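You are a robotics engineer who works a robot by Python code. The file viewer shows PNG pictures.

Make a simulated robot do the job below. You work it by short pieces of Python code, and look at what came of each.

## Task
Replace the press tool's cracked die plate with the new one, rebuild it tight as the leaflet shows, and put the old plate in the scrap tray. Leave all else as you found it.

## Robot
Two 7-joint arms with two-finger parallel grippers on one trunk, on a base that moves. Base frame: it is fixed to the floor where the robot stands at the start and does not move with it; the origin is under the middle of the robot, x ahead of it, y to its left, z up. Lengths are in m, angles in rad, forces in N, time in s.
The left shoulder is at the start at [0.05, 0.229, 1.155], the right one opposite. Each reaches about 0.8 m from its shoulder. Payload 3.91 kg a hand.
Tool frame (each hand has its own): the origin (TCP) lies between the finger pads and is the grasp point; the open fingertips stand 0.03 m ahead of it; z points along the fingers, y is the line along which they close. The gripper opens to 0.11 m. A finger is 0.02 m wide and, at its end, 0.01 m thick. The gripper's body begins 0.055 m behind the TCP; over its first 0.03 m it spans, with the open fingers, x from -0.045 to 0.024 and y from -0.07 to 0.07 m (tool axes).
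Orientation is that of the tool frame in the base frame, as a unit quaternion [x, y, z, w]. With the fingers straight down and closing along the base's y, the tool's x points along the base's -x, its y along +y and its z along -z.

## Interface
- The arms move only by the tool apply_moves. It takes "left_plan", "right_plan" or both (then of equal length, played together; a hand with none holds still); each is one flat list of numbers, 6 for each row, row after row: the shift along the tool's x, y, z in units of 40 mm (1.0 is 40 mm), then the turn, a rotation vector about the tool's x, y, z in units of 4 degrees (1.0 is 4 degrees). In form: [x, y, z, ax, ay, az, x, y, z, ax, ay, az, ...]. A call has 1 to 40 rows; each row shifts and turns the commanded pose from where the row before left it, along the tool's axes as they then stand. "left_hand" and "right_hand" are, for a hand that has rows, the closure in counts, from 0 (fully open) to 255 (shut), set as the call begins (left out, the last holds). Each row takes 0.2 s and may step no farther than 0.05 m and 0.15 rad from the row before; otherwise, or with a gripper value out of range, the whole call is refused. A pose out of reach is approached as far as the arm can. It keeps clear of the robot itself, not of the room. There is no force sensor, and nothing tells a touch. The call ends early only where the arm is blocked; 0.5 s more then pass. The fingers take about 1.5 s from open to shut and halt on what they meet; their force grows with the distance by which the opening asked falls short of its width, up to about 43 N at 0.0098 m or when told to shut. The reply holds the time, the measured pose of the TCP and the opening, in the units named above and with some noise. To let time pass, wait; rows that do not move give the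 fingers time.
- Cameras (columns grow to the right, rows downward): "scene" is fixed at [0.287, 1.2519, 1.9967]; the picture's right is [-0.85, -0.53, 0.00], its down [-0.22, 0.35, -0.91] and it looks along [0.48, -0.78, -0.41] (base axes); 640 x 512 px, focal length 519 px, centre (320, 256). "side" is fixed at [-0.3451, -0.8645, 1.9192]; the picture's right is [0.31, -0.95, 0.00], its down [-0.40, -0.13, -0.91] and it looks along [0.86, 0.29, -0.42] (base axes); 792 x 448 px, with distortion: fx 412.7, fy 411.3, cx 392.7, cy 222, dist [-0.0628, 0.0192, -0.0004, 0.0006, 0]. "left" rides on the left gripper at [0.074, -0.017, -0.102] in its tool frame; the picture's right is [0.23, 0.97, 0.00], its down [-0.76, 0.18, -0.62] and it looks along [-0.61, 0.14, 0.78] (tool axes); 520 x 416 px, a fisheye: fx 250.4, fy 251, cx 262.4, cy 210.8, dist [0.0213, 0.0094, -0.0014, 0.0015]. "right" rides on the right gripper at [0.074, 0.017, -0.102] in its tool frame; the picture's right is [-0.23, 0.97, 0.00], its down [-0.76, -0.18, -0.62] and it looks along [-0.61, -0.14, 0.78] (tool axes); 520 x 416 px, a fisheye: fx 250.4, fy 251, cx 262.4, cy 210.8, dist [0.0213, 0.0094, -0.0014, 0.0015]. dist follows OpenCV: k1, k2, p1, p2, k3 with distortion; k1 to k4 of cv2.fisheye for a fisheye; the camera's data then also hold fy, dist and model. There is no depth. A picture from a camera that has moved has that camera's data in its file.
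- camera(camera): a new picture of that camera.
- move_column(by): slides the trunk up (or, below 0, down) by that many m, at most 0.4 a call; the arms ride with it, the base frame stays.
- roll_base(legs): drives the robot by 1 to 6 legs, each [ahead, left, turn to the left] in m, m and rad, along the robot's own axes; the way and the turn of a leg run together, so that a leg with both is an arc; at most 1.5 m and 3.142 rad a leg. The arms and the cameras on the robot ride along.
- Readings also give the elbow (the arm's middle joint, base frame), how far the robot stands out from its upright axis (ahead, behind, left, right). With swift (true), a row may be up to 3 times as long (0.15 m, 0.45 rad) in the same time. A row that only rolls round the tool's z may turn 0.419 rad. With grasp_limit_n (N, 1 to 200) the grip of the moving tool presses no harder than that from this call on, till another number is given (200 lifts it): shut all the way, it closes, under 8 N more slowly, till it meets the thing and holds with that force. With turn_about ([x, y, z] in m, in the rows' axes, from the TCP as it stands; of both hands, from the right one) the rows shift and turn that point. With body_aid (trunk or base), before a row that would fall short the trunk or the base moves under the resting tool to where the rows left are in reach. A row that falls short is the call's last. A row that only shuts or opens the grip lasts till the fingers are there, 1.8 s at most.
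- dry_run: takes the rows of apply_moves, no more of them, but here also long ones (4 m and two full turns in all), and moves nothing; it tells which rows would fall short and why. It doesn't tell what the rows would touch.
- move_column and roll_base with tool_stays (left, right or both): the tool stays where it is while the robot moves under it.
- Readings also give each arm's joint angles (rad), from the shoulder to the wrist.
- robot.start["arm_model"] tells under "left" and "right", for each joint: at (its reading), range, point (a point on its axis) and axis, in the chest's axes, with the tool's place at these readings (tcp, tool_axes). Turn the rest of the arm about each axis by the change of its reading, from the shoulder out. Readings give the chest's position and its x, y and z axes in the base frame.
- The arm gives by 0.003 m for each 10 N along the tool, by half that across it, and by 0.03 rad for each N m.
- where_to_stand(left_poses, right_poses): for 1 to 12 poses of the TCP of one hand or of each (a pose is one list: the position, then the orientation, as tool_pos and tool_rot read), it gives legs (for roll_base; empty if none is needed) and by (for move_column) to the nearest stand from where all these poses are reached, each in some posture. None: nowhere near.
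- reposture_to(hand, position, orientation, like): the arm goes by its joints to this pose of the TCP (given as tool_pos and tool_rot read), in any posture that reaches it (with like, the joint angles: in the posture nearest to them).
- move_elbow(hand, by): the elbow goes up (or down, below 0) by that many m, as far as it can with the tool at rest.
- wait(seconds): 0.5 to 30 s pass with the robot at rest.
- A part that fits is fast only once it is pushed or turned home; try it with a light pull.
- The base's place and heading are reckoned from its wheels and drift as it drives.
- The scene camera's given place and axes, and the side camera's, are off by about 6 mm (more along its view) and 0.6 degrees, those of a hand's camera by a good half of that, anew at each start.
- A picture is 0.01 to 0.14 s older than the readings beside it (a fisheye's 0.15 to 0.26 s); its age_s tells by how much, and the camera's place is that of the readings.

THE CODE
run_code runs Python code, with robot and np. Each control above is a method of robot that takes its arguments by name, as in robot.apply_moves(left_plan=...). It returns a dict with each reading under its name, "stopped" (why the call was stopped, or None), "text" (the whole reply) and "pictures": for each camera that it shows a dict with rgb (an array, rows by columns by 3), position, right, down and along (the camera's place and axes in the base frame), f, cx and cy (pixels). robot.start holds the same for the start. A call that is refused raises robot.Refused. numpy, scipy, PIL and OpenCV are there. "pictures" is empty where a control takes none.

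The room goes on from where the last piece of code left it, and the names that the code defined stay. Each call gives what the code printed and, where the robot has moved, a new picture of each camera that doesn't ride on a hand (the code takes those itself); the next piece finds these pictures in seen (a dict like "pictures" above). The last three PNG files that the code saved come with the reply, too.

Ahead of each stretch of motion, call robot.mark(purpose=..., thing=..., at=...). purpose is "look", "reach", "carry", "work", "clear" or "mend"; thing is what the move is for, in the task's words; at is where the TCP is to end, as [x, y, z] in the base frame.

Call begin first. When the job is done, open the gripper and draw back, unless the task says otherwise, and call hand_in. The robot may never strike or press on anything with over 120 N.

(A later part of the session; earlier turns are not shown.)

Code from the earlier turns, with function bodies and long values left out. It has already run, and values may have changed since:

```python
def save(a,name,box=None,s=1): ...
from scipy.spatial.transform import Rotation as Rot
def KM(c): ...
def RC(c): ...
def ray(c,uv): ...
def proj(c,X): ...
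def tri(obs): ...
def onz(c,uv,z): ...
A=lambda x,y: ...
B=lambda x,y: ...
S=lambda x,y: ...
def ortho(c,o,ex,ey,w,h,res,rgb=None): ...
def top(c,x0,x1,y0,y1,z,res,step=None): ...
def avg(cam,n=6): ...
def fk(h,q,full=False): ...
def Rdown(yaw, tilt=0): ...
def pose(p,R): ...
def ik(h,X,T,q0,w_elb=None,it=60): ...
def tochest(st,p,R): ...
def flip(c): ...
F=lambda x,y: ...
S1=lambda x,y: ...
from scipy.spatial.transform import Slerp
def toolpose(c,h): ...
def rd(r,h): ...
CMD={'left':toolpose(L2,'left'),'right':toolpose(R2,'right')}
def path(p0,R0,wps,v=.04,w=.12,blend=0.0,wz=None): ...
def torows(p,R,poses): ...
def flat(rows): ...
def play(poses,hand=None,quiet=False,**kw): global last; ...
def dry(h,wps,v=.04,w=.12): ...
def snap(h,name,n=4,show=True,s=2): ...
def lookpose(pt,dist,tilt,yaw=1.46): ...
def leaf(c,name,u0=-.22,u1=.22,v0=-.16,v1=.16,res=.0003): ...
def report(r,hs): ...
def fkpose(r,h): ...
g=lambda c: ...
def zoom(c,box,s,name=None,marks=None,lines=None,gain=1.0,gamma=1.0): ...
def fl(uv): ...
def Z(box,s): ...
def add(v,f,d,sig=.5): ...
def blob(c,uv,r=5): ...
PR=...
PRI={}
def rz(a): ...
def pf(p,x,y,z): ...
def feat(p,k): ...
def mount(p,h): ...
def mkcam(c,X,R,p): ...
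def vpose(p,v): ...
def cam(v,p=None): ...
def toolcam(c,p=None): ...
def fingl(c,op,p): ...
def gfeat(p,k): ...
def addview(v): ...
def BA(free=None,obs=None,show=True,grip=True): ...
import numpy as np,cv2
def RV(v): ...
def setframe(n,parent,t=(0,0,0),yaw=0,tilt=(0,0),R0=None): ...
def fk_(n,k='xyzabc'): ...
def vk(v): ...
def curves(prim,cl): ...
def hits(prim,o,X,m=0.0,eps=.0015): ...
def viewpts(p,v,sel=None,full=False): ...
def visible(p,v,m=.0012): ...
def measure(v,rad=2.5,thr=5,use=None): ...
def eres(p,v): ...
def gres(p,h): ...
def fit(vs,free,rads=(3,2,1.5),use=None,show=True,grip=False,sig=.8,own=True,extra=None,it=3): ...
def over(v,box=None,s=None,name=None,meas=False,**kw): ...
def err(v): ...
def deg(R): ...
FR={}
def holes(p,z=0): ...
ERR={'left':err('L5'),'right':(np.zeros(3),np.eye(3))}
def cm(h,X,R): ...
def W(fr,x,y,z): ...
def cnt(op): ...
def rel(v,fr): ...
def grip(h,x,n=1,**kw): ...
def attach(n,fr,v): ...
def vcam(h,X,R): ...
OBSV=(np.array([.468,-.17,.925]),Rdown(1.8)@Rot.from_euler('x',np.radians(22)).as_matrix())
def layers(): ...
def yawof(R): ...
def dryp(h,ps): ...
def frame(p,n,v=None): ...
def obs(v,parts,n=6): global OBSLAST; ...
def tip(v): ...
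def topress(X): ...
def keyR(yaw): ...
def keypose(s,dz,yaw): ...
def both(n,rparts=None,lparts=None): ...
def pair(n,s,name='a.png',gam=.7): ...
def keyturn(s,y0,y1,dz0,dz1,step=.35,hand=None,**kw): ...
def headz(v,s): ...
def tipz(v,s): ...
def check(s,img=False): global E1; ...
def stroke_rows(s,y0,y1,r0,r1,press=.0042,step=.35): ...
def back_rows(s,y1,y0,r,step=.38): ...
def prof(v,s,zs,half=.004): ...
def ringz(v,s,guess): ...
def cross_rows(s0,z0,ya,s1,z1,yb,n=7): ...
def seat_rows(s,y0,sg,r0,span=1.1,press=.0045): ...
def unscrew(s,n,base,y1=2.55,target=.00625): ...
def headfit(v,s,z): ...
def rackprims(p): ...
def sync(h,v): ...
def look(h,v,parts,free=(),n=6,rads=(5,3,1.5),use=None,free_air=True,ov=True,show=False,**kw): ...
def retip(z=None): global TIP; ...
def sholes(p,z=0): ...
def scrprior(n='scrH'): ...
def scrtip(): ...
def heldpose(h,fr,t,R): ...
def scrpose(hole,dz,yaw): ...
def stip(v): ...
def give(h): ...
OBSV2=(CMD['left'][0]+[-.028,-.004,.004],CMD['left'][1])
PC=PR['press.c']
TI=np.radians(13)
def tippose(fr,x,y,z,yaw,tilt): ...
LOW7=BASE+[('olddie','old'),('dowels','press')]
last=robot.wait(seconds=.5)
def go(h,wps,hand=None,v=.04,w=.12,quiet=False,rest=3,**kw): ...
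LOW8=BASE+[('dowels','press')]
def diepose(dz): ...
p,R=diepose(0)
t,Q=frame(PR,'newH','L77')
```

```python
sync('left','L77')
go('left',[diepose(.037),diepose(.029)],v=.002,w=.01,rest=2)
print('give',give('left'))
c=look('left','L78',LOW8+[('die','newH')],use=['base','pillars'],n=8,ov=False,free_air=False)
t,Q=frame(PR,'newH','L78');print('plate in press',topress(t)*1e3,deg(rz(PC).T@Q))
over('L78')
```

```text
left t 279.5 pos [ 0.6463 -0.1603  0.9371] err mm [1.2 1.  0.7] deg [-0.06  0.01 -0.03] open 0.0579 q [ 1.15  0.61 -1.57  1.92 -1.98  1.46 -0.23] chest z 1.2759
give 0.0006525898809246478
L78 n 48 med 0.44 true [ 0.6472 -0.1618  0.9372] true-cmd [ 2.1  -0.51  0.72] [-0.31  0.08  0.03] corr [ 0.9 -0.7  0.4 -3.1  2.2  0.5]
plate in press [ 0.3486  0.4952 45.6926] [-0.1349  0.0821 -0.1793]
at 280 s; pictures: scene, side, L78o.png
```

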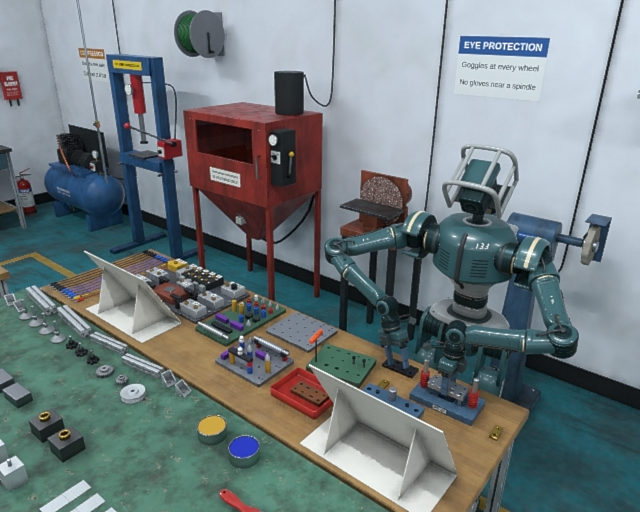

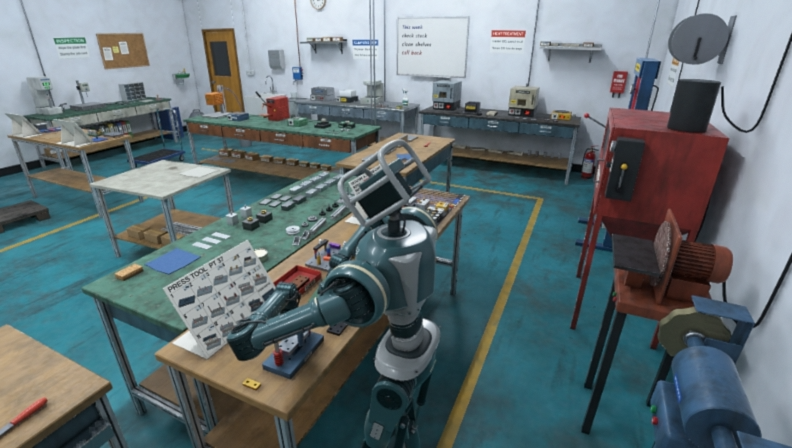

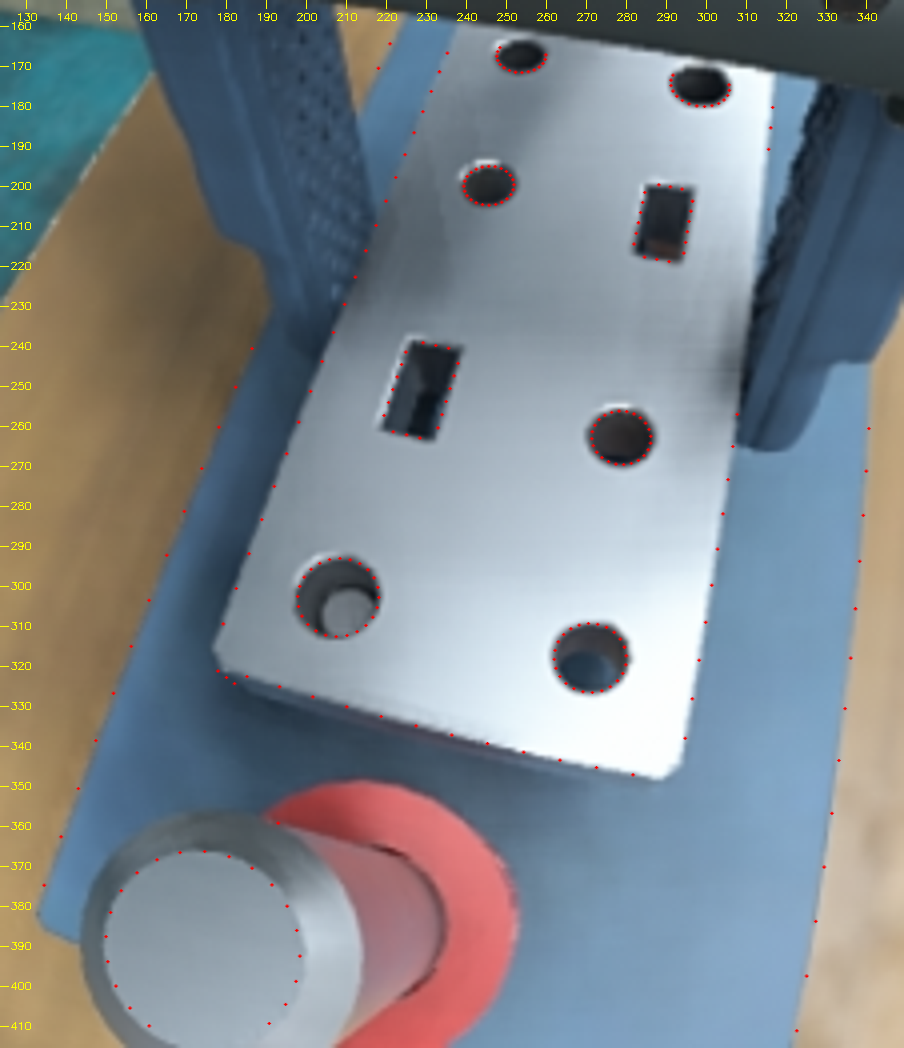

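```python
go('left',[diepose(.015)],v=.005,w=.01,rest=0)
g=give('left');print('give',g)
if g<.004:
    go('left',[(*diepose(.002),.005),(*diepose(-.0028),.002)],w=.01,rest=2)
print('give',give('left'))
c=look('left','L79',LOW8+[('die','newH')],use=['base'],n=8,ov=False,free_air=False)
t,Q=frame(PR,'newH','L79');print('plate in press',topress(t)*1e3,deg(rz(PC).T@Q))
c=look('right','R79',LOW7,use=['base','pillars'],n=8,ov=True)
```

```text
left t 280.6 pos [ 0.647  -0.1613  0.922 ] err mm [ 1.9 -0.  -0.4] deg [-0.06  0.01 -0.15] open 0.0579 q [ 1.12  0.6  -1.59  1.9  -2.01  1.43 -0.23] chest z 1.2759
give -0.0004474101190753421
left t 282.5 pos [ 0.6459 -0.1609  0.9061] err mm [0.8 0.4 1.5] deg [-0.4   0.14 -0.15] open 0.0579 q [ 1.1   0.59 -1.6   1.86 -2.04  1.4  -0.24] chest z 1.2759
give 0.0014525898809246707
L79 n 21 med 0.08 true [ 0.6452 -0.1615  0.9074] true-cmd [ 0.06 -0.21  2.74] [-0.27  0.15  0.07] corr [ 0.1  0.7  0.7  0.4 -0.5  0.4]
plate in press [-1.7404  0.6134 15.9175] [-0.0952  0.1557 -0.1315]
R79 n 86 med 0.20 true [ 0.8482 -0.2054  0.9283] true-cmd [ 0.53 -0.57 -0.47] [ 0.11 -0.01 -0.08] corr [ 0.4 -0.7 -1.4  2.  -1.2  0.3]
at 283 s; pictures: scene, side, R79o.png
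```

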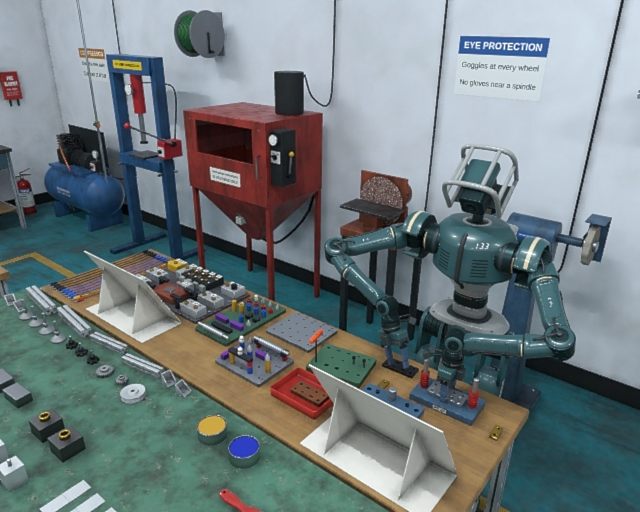

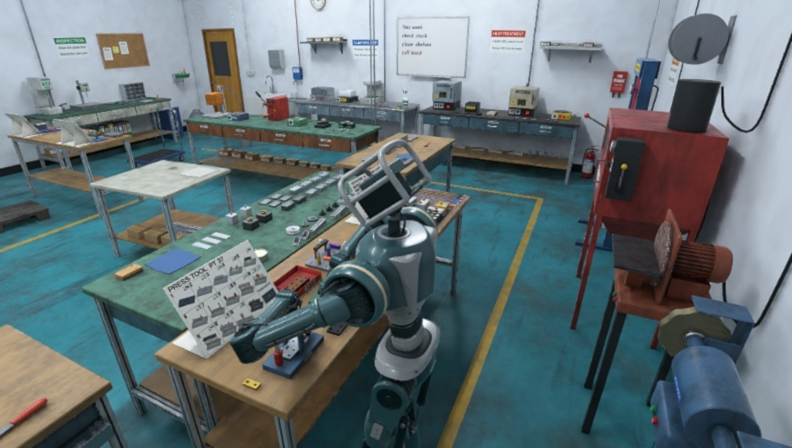

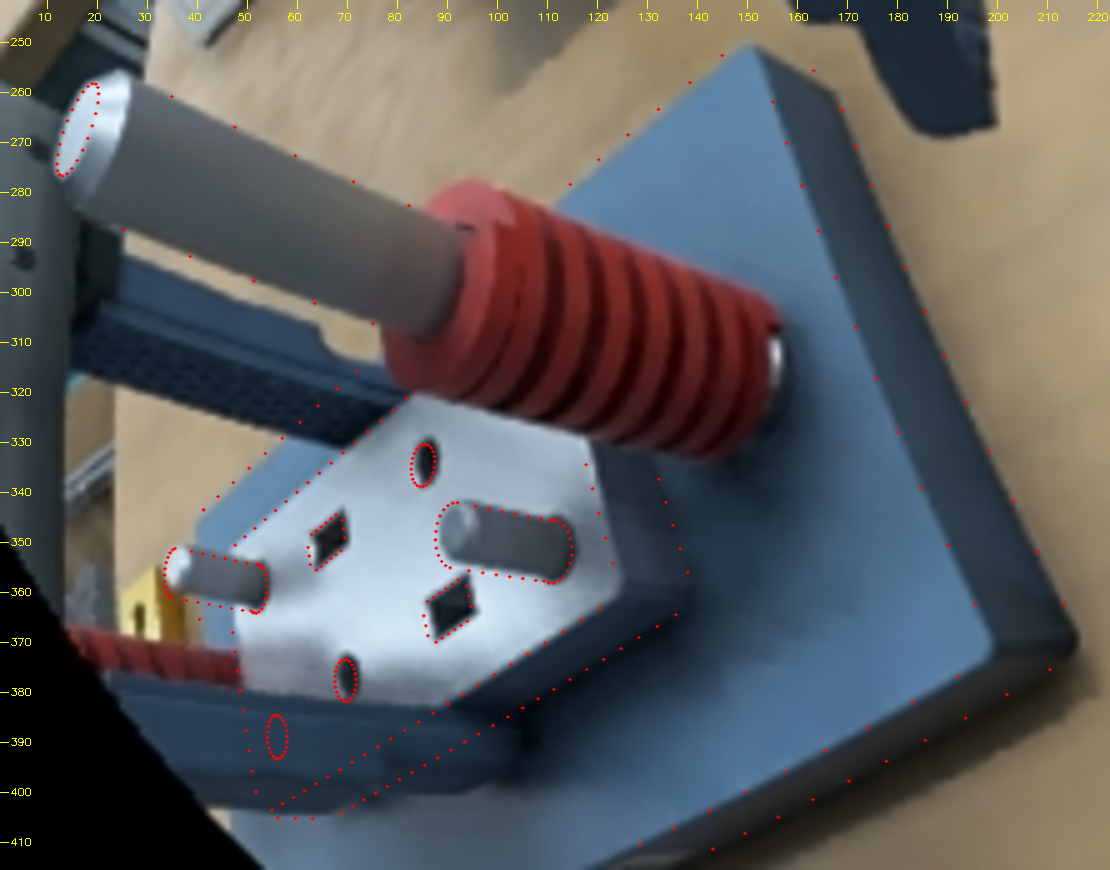

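```python
print(FR['gRH'],FR['gLH'],FR['gR'],FR['gL'])
print([round(PR[k],4) for k in fk_('gR')],[round(PR[k],4) for k in fk_('gL')])
def onframe(h,held,fr,dz=0):
    t,Q=frame(PR,fr);return heldpose(h,held,t+[0,0,dz],Q)
for h,a,b in(('left','gLH','gLB'),('right','gRH','gRB'),('left','gLH','gL'),('right','gRH','gR')):
    p,R=onframe(h,a,b);print(h,b,p,deg(R@Rdown(PC+(np.pi if h=='left' else 0),TI).T))
```

```text
('tool', array([[ 0.9744, -0.003 , -0.2247],
       [-0.0023, -1.    ,  0.0034],
       [-0.2247, -0.0028, -0.9744]])) ('tool', array([[ 0.9746, -0.0015, -0.2241],
       [ 0.0006, -1.    ,  0.0091],
       [-0.2241, -0.009 , -0.9745]])) ('press', array([[1., 0., 0.],
       [0., 1., 0.],
       [0., 0., 1.]])) ('press', array([[1., 0., 0.],
       [0., 1., 0.],
       [0., 0., 1.]]))
[0.0486, 0.0, 0.0258, 0.0, 0.0, 3.1416] [-0.0486, 0.0, 0.0257, 0.0, 0.0, 0.0]
left gLB [ 0.4763 -0.0999  0.8836] [-0.3354  0.0126 -0.6221]
right gRB [ 0.856  -0.1234  0.884 ] [ 0.1143  0.0055 -0.362 ]
left gL [ 0.605  -0.1572  0.924 ] [-0.3354  0.0098 -0.1719]
right gR [ 0.6866 -0.1657  0.924 ] [ 0.1143  0.0063 -0.0409]
at 283 s; pictures: none, as the robot has not moved
```

```python
pL,RL=onframe('left','gLH','gLB',.035);pR,RR=onframe('right','gRH','gRB',.035)
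robot.mark(purpose='clear',thing='new die plate',at=[0.646,-0.162,0.97])
p0,R0=diepose(-.0005)
play({'left':[(p0,R0)]*3},{'left':cnt(.074)},quiet=True)
print(last['left_opening'])
go('left',[(p0+[0,0,.03],R0,.015),(p0+[0,0,.06],R0)],rest=0,quiet=True)
robot.mark(purpose='reach',thing='brass guides',at=[float(x) for x in pL])
psL=path(*CMD['left'],[(p0+[-.01,0.002,.105],R0),(np.array([.565,-.14,1.03]),RL),(pL+[0.015,-.005,.08],RL),(pL,RL,.025)],.04,.1)
psR=path(*CMD['right'],[(np.array([.856,-.185,.945]),Rdown(.5,.3)),(pR+[0,-.01,.012],RR),(pR,RR,.01)],.03,.13)
dryp('left',psL);dryp('right',psR)
```

```text
0.0749
10 every row is in reach
14 every row is in reach
at 285 s; pictures: scene, side
```

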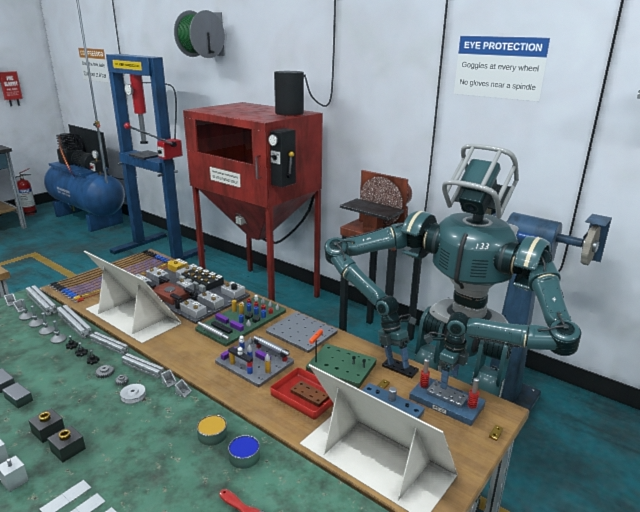

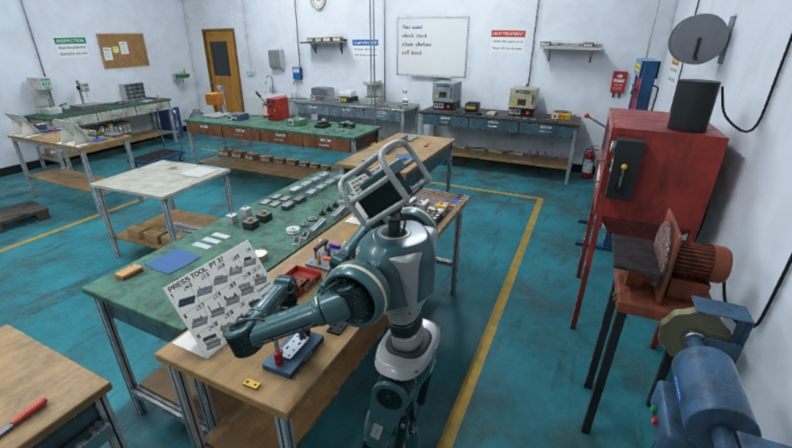

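```python
psR=path(*CMD['right'],[(np.array([.858,-.185,.962]),Rdown(.5,.28)),(pR+[0,-.006,.028],RR),(pR,RR,.015)],.03,.13)
psL=path(*CMD['left'],[(p0+[-.01,0.002,.11],R0),(np.array([.565,-.14,1.03]),RL),(pL+[0.015,-.005,.08],RL),(pL,RL,.025)],.03,.1)
print(len(psL),len(psR))
n=max(len(psL),len(psR))+3
play({'left':psL+[psL[-1]]*(n-len(psL)),'right':psR+[psR[-1]]*(n-len(psR))},{'right':cnt(.074)})
c=look('left','L80',LOW7+[('guide','gLB')],free=fk_('gLB','xyc'),use=['base','pillars','guide'],n=8)
c=look('right','R80',LOW7+[('guide','gRB')],free=fk_('gRB','xyc'),use=['base','pillars','guide'],n=8)
print([round(PR[k],4) for k in fk_('gLB')],[round(PR[k],4) for k in fk_('gRB')])
```

```text
12 14
left t 288.4 pos [ 0.4776 -0.0981  0.9173] err mm [ 1.3  1.8 -1.3] deg [ 0.32 -0.13 -0.02] open 0.0749 q [ 1.19  0.89 -1.64  1.79 -2.02  1.46 -0.58] chest z 1.2764
right t 288.4 pos [ 0.8557 -0.1221  0.92  ] err mm [-0.3  1.3  1. ] deg [0.07 0.23 0.32] open 0.0749 q [ 1.3   0.38 -1.76  1.58 -1.91  1.5  -0.31] chest z 1.2764
L80 n 148 med 0.18 true [ 0.4806 -0.1006  0.9188] true-cmd [ 4.31 -0.69  0.17] [0.28 0.05 0.19] corr [ 1.6 -0.7  1.1  1.4  2.2  0.9]
R80 n 145 med 0.20 true [ 0.856  -0.1225  0.9218] true-cmd [-0.05  0.86  2.8 ] [0.11 0.17 0.36] corr [ 1.  -0.3  1.  -0.5 -1.5  1.7]
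[0.4694, -0.1002, 0.8603, 0.0, 0.0, -0.0982] [0.8644, -0.1234, 0.8609, 0.0, 0.0, 3.0458]
at 288 s; pictures: scene, side, L80o.png, R80o.png
```

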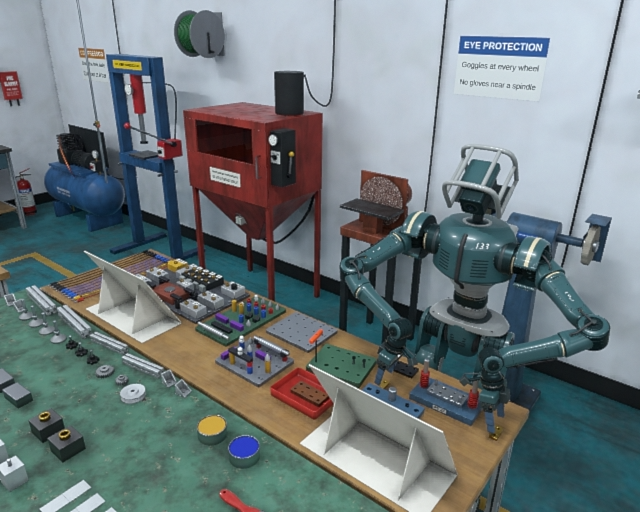

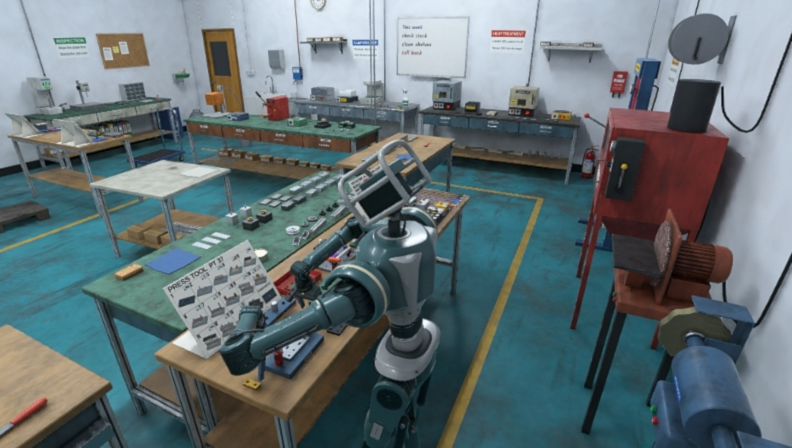

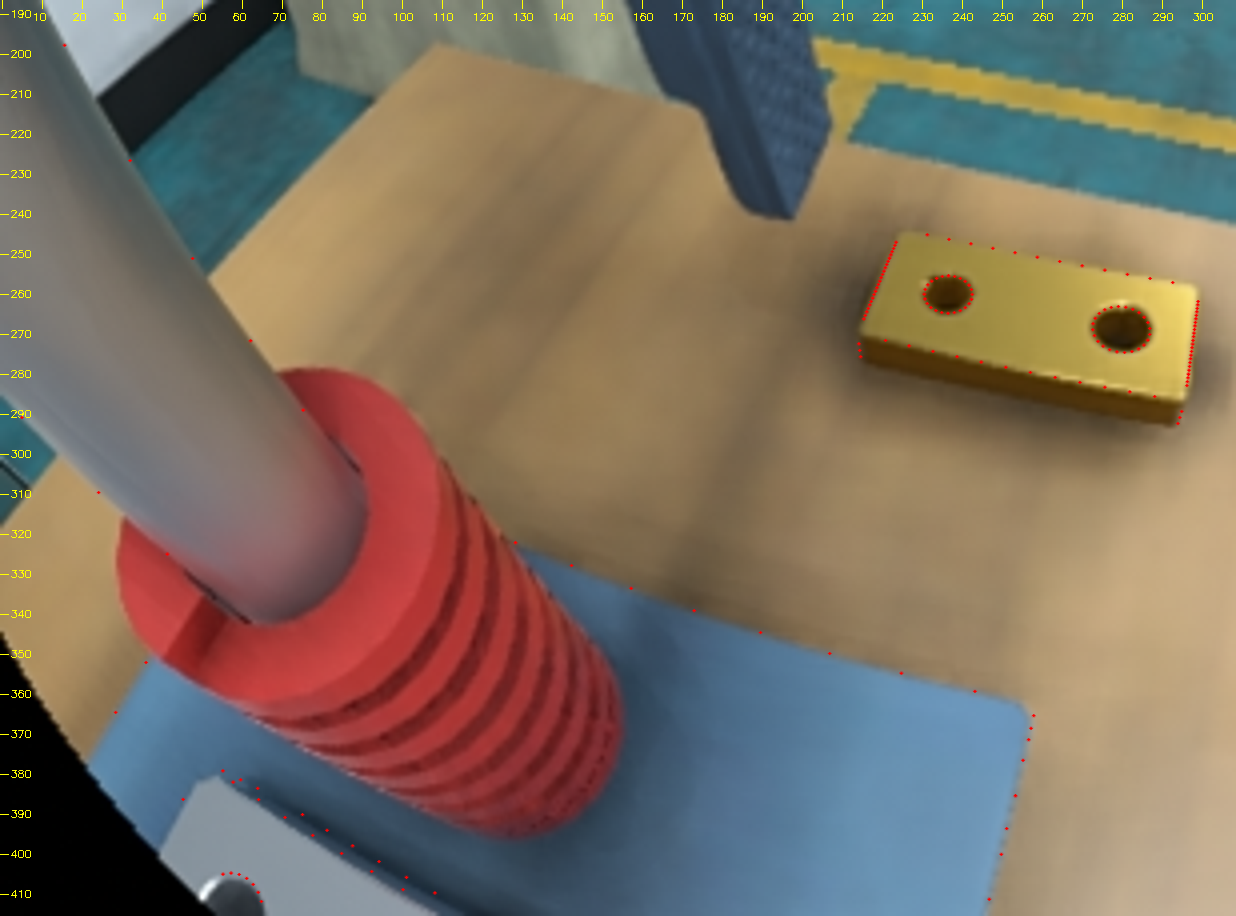

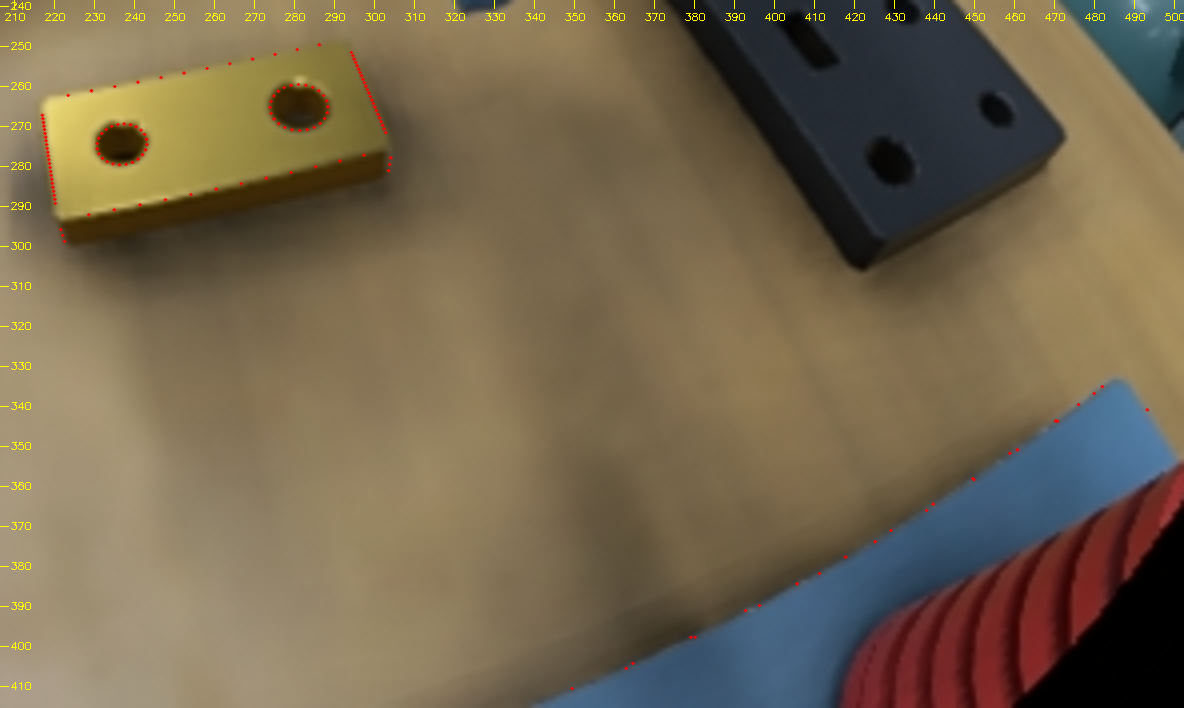

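```python
gl=onframe('left','gLH','gLB',.0003);gr=onframe('right','gRH','gRB',.0003)
robot.mark(purpose='reach',thing='brass guides',at=[float(x) for x in gl[0]])
psL=path(*CMD['left'],[(gl[0]+[0,0,.012],gl[1],.012),(gl[0],gl[1],.006)],.012,.05)
psR=path(*CMD['right'],[(gr[0]+[0,0,.012],gr[1],.012),(gr[0],gr[1],.006)],.012,.05)
n=max(len(psL),len(psR))+1
play({'left':psL+[psL[-1]]*(n-len(psL)),'right':psR+[psR[-1]]*(n-len(psR))})
play({'left':[CMD['left']],'right':[CMD['right']]},{'left':255,'right':255})
print(last['text'][:1500])
```

```text
left t 290.0 pos [ 0.4747 -0.0979  0.8827] err mm [-0.8  1.5  0.2] deg [-0.12 -0.29 -0.39] open 0.0749 q [ 1.13  0.86 -1.66  1.72 -2.06  1.39 -0.6 ] chest z 1.2764
right t 290.0 pos [ 0.8554 -0.123   0.8817] err mm [-0.3 -0.6 -0.8] deg [-0.    0.17  0.13] open 0.0749 q [ 1.24  0.35 -1.79  1.5  -1.96  1.44 -0.33] chest z 1.2764
left t 291.0 pos [ 0.4747 -0.0981  0.8827] err mm [-0.8  1.3  0.2] deg [-0.12 -0.29 -0.39] open 0.0576 q [ 1.13  0.86 -1.66  1.72 -2.06  1.39 -0.6 ] chest z 1.2764
right t 291.0 pos [ 0.8554 -0.123   0.8817] err mm [-0.3 -0.6 -0.8] deg [-0.    0.17  0.13] open 0.0575 q [ 1.24  0.35 -1.79  1.5  -1.96  1.44 -0.33] chest z 1.2764
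time: 291.0
left_tool_pos: [0.4747, -0.0981, 0.8827]
left_tool_rot: [0.993, -0.054, -0.109, 0.0]
left_opening: 0.0576
left_joint angles: [1.131, 0.862, -1.66, 1.716, -2.058, 1.389, -0.602]
left_elbow: [0.2854, -0.2589, 1.1814]
right_tool_pos: [0.8554, -0.123, 0.8817]
right_tool_rot: [0.048, 0.993, -0.004, 0.111]
right_opening: 0.0575
right_joint angles: [1.237, 0.353, -1.791, 1.503, -1.957, 1.435, -0.326]
right_elbow: [1.0608, -0.2604, 1.1743]
left joints allow a turn about the tool's z of: [2.443, -4.189]
right joints allow a turn about the tool's z of: [3.84, -2.618]
trunk travel left (down, up): [-0.496, 0.007]
robot x, y, heading: [0.7078, -0.5521, 1.46]
stands out: [0.496, 0.295, 0.516, 0.383]
chest position: [0.7069, -0.5503, 1.2764]
chest axes: [[0.109, 0.994, 0.0], [-0.994, 0.109, 0.0], [0.0, 0.0, 1.0]]
at 291 s; pictures: scene, side
```

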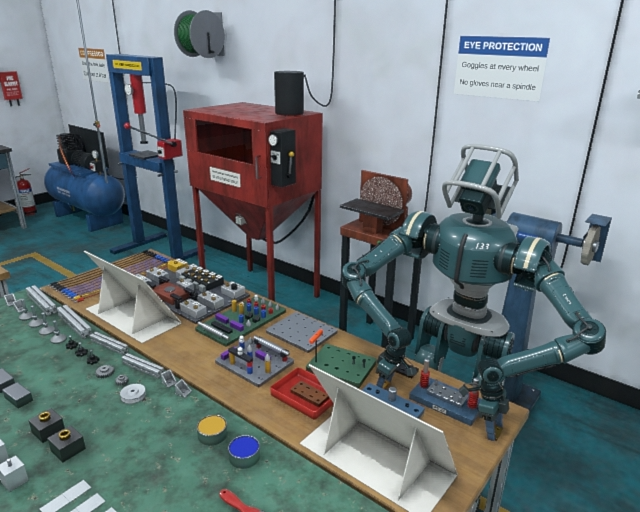

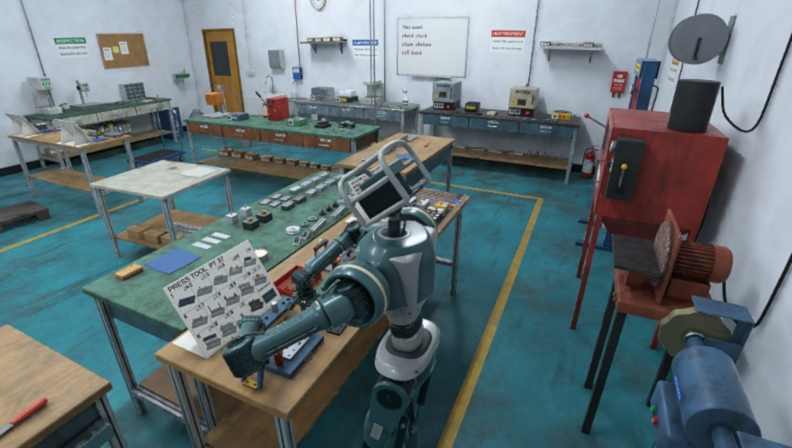

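```python
pf,Rf=onframe('left','gLH','gL',0)
robot.mark(purpose='carry',thing='left brass guide',at=[float(x) for x in pf])
p0,R0=CMD['left']
wp=[(p0+[0,0,.02],R0,.015),(p0+[0.004,0,.10],R0),(np.array([.505,-.112,1.028]),Rf),(np.array([.56,-.138,1.036]),Rf),(pf+[-0.003,0,.104],Rf),(pf+[0,0,.07],Rf,.025),(pf+[0,0,.027],Rf,.015)]
ps=path(*CMD['left'],wp,.025,.1);dryp('left',ps)
print(np.round([topress(p)*1e3 for p,R in ps]))
```

```text
17 every row is in reach
[[-176.   46.   15.]
 [-176.   46.   30.]
 [-175.   46.   54.]
 [-174.   46.   77.]
 [-173.   46.  101.]
 [-164.   43.  122.]
 [-152.   39.  142.]
 [-135.   32.  154.]
 [-113.   24.  158.]
 [ -91.   16.  161.]
 [ -69.    9.  157.]
 [ -47.    1.  152.]
 [ -44.    1.  129.]
 [ -43.    1.  110.]
 [ -43.    1.   96.]
 [ -43.    1.   82.]
 [ -43.    1.   75.]]
at 291 s; pictures: scene, side
```

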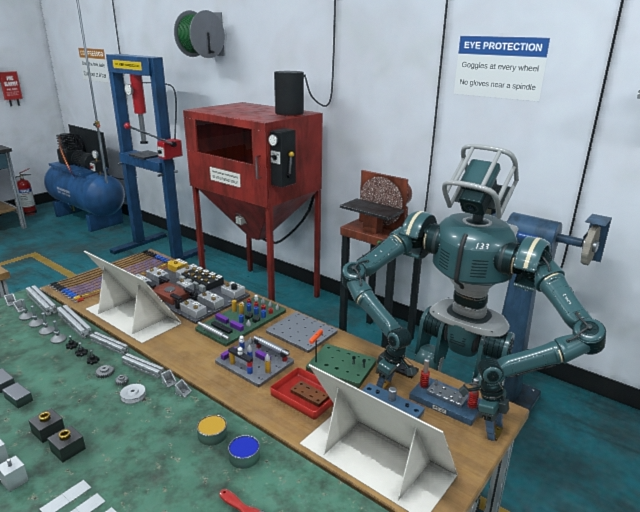

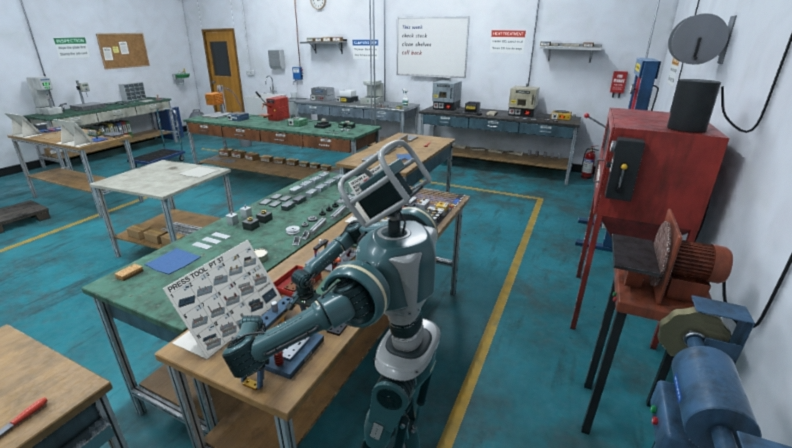

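```python
play({'left':ps+[ps[-1]]*3})
def held(h,v,parts,fr,part,use,free='xyzc',n=10,free_air=True,ov=True):
    z=PR[fr+'.z'];PRI[fr+'.z']=(z,.0006);PRI[fr+'.a']=(0,.006);PRI[fr+'.b']=(0,.006)
    for k in 'xy': PRI[fr+'.'+k]=(PR[fr+'.'+k],.002)
    PRI[fr+'.c']=(PR[fr+'.c'],.02)
    look(h,v,parts+[(part,fr)],free=fk_(fr,free) if free else (),use=use+([part] if free else []),n=n,free_air=free_air,ov=ov)
    t,Q=frame(PR,fr,v);print(fr,'in press',(topress(t)*1e3).round(2),Rot.from_matrix(rz(PC).T@Q).as_euler('xyz',degrees=True).round(2),'in tool',[round(PR[k]*1e3,2) for k in fk_(fr)])
held('left','L81',LOW7,'gLH','guide',['base','pillars','olddie'])
```

```text
left t 295.1 pos [ 0.6038 -0.1579  0.9502] err mm [-0.6 -1.3  0.6] deg [ 0.   -0.17 -0.56] open 0.0576 q [ 1.22  0.61 -1.63  1.92 -1.97  1.65 -0.22] chest z 1.277
L81 n 304 med 0.33 true [ 0.6045 -0.158   0.9507] true-cmd [ 0.04 -1.45  1.07] [ 0.14 -0.2  -0.4 ] corr [ 1.5 -1.6 -0.6  2.5 -0.9  0.4]
gLH in press [-50.51   0.21  52.56] [ 0.15 -0.34 -0.29] in tool [-2.84, -0.37, 24.33, 0.0, 0.0, -5.08]
at 295 s; pictures: scene, side, L81o.png
```

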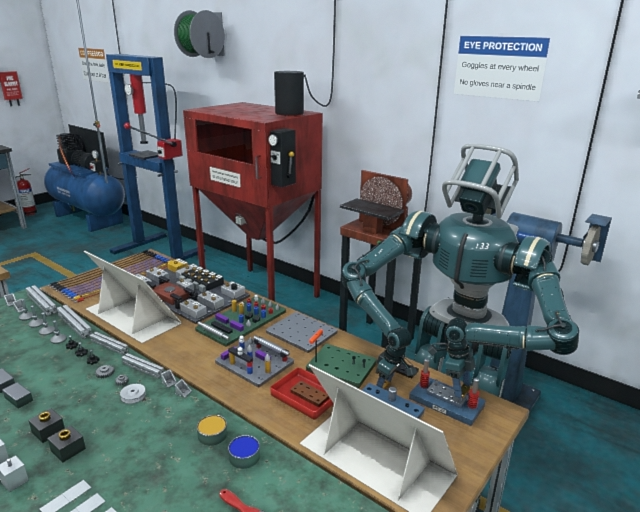

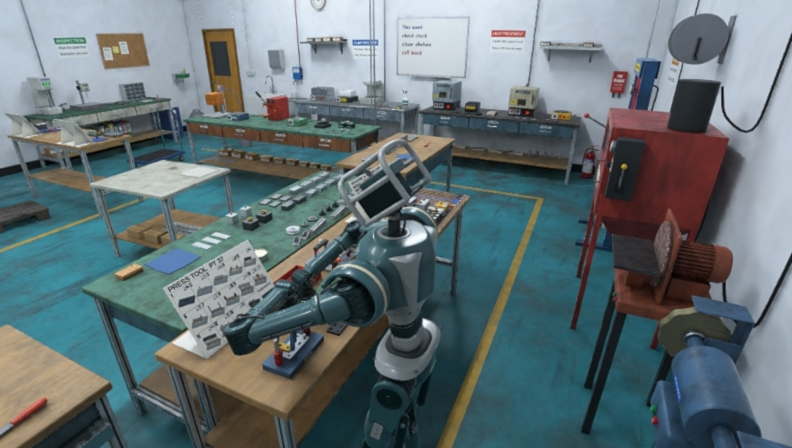

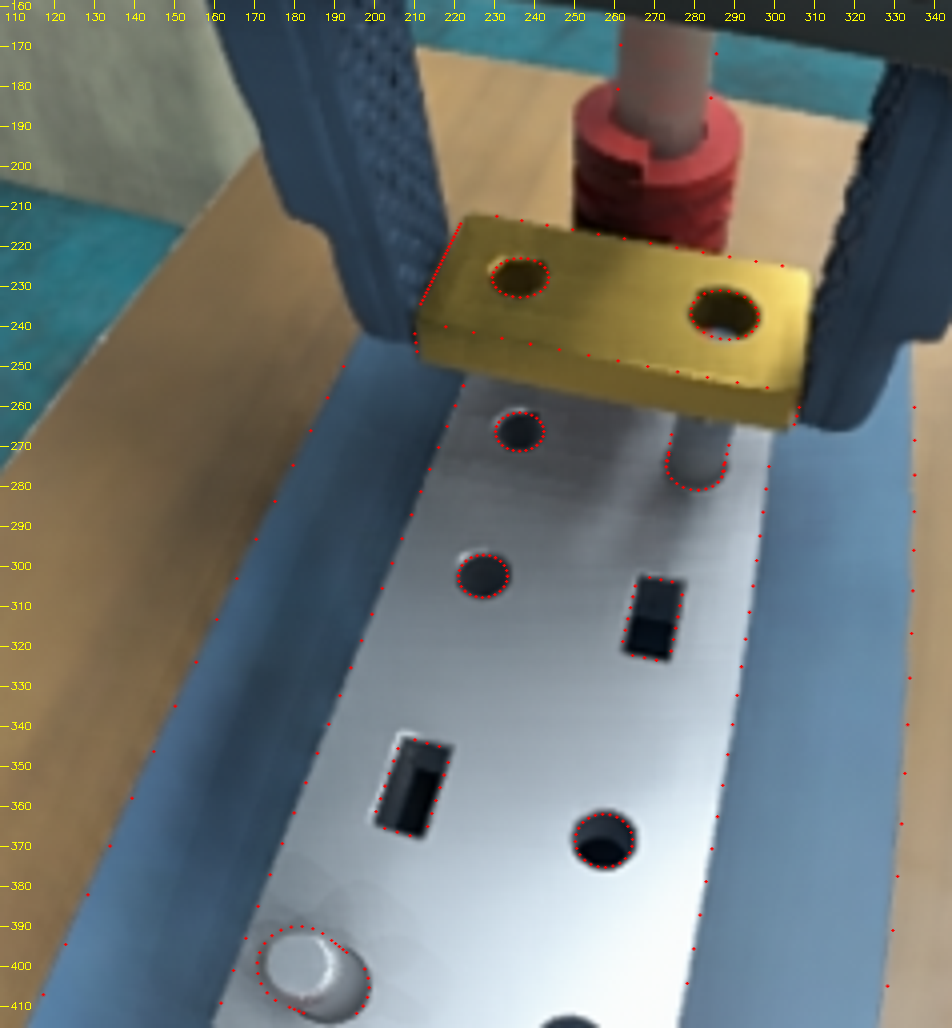

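```python
go('left',[onframe('left','gLH','gL',.0218)],v=.004,w=.01)
held('left','L82',LOW7,'gLH','guide',['base','pillars','olddie'],free='',ov=False)
t,Q=frame(PR,'gLH','L82');e=topress(t)*1e3-[-48.6,0,0]
if np.hypot(e[0],e[1])<1.3:
    go('left',[onframe('left','gLH','gL',.0205),onframe('left','gLH','gL',.012)],v=.0025,w=.01,rest=2)
    print('give',give('left'))
    held('left','L83',LOW7,'gLH','guide',['base','pillars','olddie'],free='',free_air=False)
```

```text
left t 296.2 pos [ 0.6058 -0.1574  0.944 ] err mm [ 0.4  0.1 -1.6] deg [-0.03  0.09  0.01] open 0.0576 q [ 1.21  0.6  -1.63  1.91 -1.98  1.65 -0.22] chest z 1.277
L82 n 199 med 0.41 true [ 0.6068 -0.158   0.9455] true-cmd [ 1.39 -0.53 -0.13] [ 0.15 -0.08  0.16] corr [ 0.6 -0.7  0.8  4.1 -0.5  1. ]
gLH in press [-48.27   0.35  47.36] [-0.01 -0.03  0.08] in tool [-2.84, -0.37, 24.33, 0.0, 0.0, -5.08]
left t 297.7 pos [ 0.6077 -0.1572  0.9339] err mm [ 2.   0.5 -0.7] deg [0.07 0.07 0.05] open 0.0576 q [ 1.19  0.59 -1.64  1.89 -2.    1.63 -0.22] chest z 1.277
give -0.0007378377417672777
L83 n 173 med 0.38 true [ 0.6072 -0.1583  0.9358] true-cmd [ 1.52 -0.65  1.19] [0.17 0.04 0.07] corr [ 1.2 -1.6  0.3  3.9 -0.9  0.8]
gLH in press [-47.94   0.04  37.76] [-0.1   0.11 -0.05] in tool [-2.84, -0.37, 24.33, 0.0, 0.0, -5.08]
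at 298 s; pictures: scene, side, L83o.png
```

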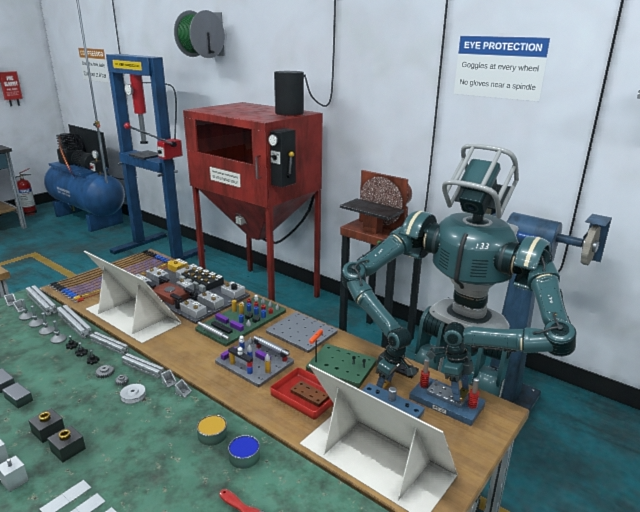

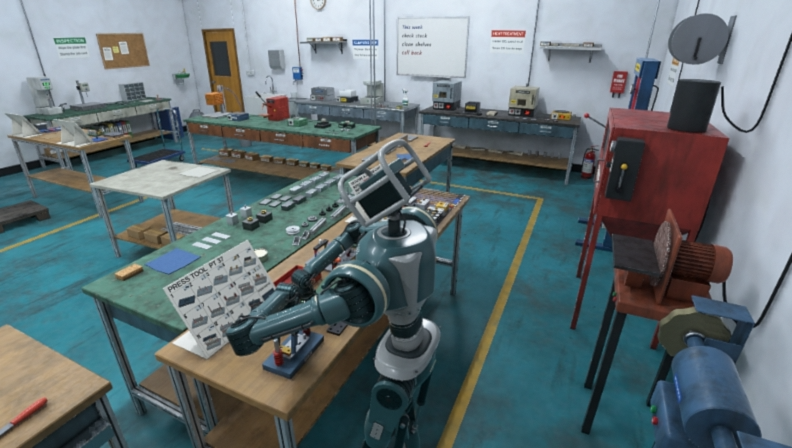

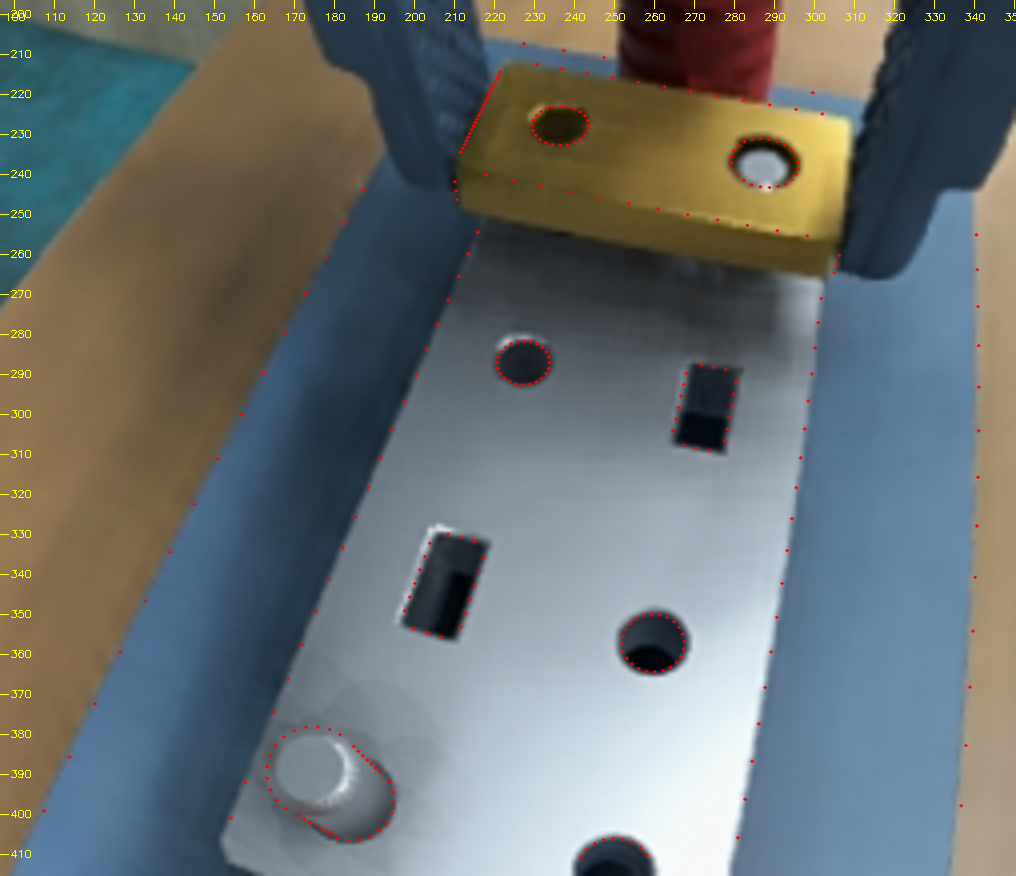

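```python
ERR['left']=(ERR['left'][0]+[.0004,0,0],ERR['left'][1])
go('left',[(*onframe('left','gLH','gL',.002),.004),(*onframe('left','gLH','gL',-.002),.002)],w=.01,rest=2)
print('give',give('left'))
held('left','L84',LOW7,'gLH','guide',['base','pillars','olddie'],free='xyzc',free_air=False)
```

```text
left t 299.4 pos [ 0.6054 -0.1571  0.9235] err mm [0.1 0.6 2.9] deg [ 0.18 -0.05  0.04] open 0.0576 q [ 1.18  0.58 -1.66  1.87 -2.02  1.61 -0.22] chest z 1.277
give 0.00286216225823277
L84 n 261 med 0.38 true [ 0.6066 -0.1584  0.9239] true-cmd [ 1.29 -0.74  3.29] [0.47 0.   0.17] corr [ 1.7 -1.2  0.6  4.4 -0.7  1. ]
gLH in press [-48.4   -0.07  25.84] [ 0.11  0.09 -0.34] in tool [-2.68, -0.3, 24.31, 0.0, 0.0, 1.92]
at 299 s; pictures: scene, side, L84o.png
```

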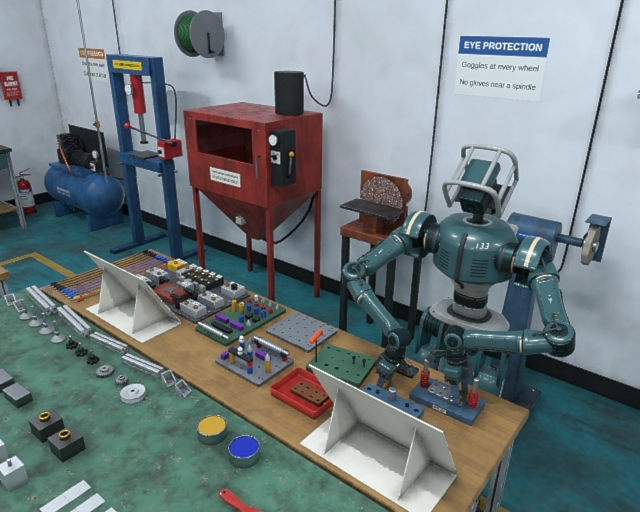

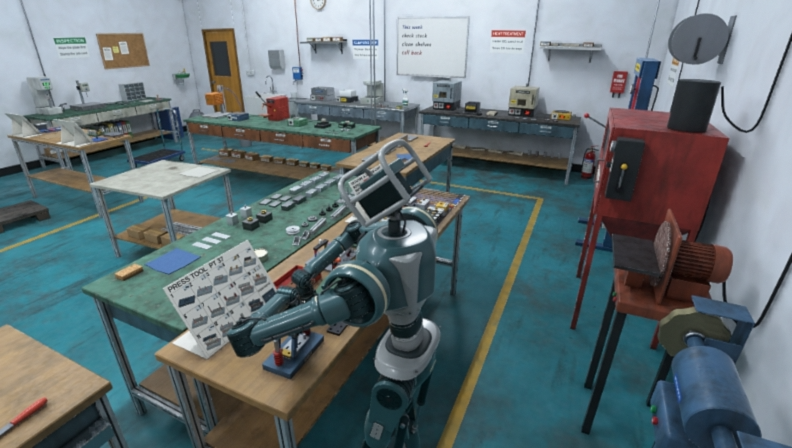

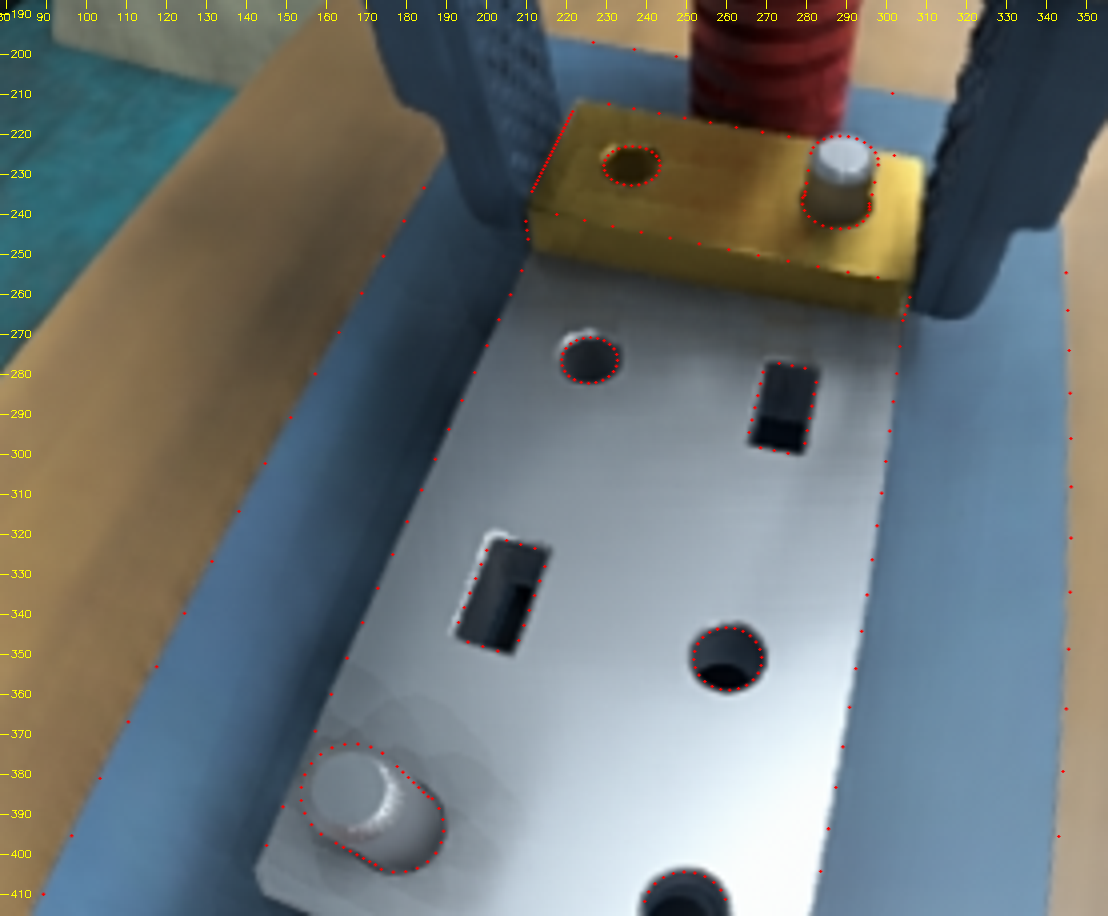

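```python
print(OBSV,OBSV2)
robot.mark(purpose='clear',thing='left brass guide',at=[float(x) for x in OBSV[0]])
p0,R0=onframe('left','gLH','gL',-.0003)
play({'left':[(p0,R0)]*3},{'left':cnt(.072)},quiet=True);print(last['left_opening'])
Ro=OBSV[1]
mid=Slerp([0,1],Rot.from_matrix([R0,Ro]))
wp=[(p0+[0,0,.025],R0,.015),(p0+[0,0,.095],R0),(p0+[-.03,-.002,.115],mid(.15).as_matrix()),(np.array([.505,-.168,1.035]),mid(.6).as_matrix()),(np.array([.465,-.17,.99]),Ro),(OBSV[0],Ro,.025)]
psL=path(*CMD['left'],wp,.035,.13);dryp('left',psL)
def campos(h,p,R): return p+R@np.array([.074,-.017 if h=='left' else .017,-.102])
for p,R in psL: print(np.round(topress(p)*1e3),np.round(topress(campos('left',p,R))*1e3),[np.round(topress(p+R@[0,s*.041,.03])*1e3) for s in(-1,1)])
```

```text
(array([ 0.468, -0.17 ,  0.925]), array([[ 0.2272, -0.9029,  0.3648],
       [-0.9738, -0.2107,  0.0851],
       [-0.    , -0.3746, -0.9272]])) (array([ 0.44 , -0.174,  0.929]), array([[ 0.2272, -0.9029,  0.3648],
       [-0.9738, -0.2107,  0.0851],
       [-0.    , -0.3746, -0.9272]]))
0.0717
18 every row is in reach
[-42.   0.  55.] [ 53.  19. 137.] [array([-49.,  41.,  25.]), array([-49., -41.,  26.])]
[-42.   0.  69.] [ 53.  19. 152.] [array([-49.,  41.,  40.]), array([-49., -41.,  41.])]
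[-42.   0. 100.] [ 53.  19. 182.] [array([-49.,  41.,  70.]), array([-49., -41.,  71.])]
[-42.   0. 134.] [ 53.  19. 217.] [array([-49.,  41., 105.]), array([-49., -41., 106.])]
[-56.  -2. 152.] [ 37.   6. 238.] [array([-58.,  40., 123.]), array([-66., -42., 122.])]
[-74.  -5. 162.] [ 16.  -9. 252.] [array([-70.,  37., 134.]), array([-87., -43., 131.])]
[-88.  -8. 162.] [ -3. -25. 255.] [array([-78.,  33., 134.]), array([-105.,  -44.,  130.])]
[-103.  -11.  161.] [-24. -39. 257.] [array([-87.,  29., 135.]), array([-122.,  -45.,  128.])]
[-117.  -14.  161.] [-47. -53. 259.] [array([-95.,  24., 136.]), array([-139.,  -45.,  126.])]
[-132.  -18.  160.] [-71. -66. 261.] [array([-104.,   19.,  138.]), array([-155.,  -44.,  124.])]
[-144.  -20.  156.] [-94. -77. 257.] [array([-112.,   13.,  135.]), array([-169.,  -43.,  118.])]
[-154.  -21.  145.] [-115.  -86.  248.] [array([-116.,    8.,  126.]), array([-179.,  -41.,  106.])]
[-163.  -23.  135.] [-136.  -93.  237.] [array([-122.,    2.,  118.]), array([-189.,  -39.,   94.])]
[-172.  -24.  124.] [-159.  -99.  226.] [array([-128.,   -4.,  110.]), array([-198.,  -36.,   82.])]
[-180.  -25.  111.] [-178. -103.  212.] [array([-133.,  -10.,   99.]), array([-205.,  -34.,   68.])]
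[-179.  -25.   87.] [-176. -102.  188.] [array([-132.,   -9.,   74.]), array([-204.,  -34.,   44.])]
[-178.  -25.   62.] [-175. -102.  163.] [array([-131.,   -9.,   50.]), array([-203.,  -34.,   19.])]
[-177.  -25.   50.] [-175. -102.  151.] [array([-130.,   -9.,   38.]), array([-203.,  -34.,    7.])]
at 300 s; pictures: scene, side
```

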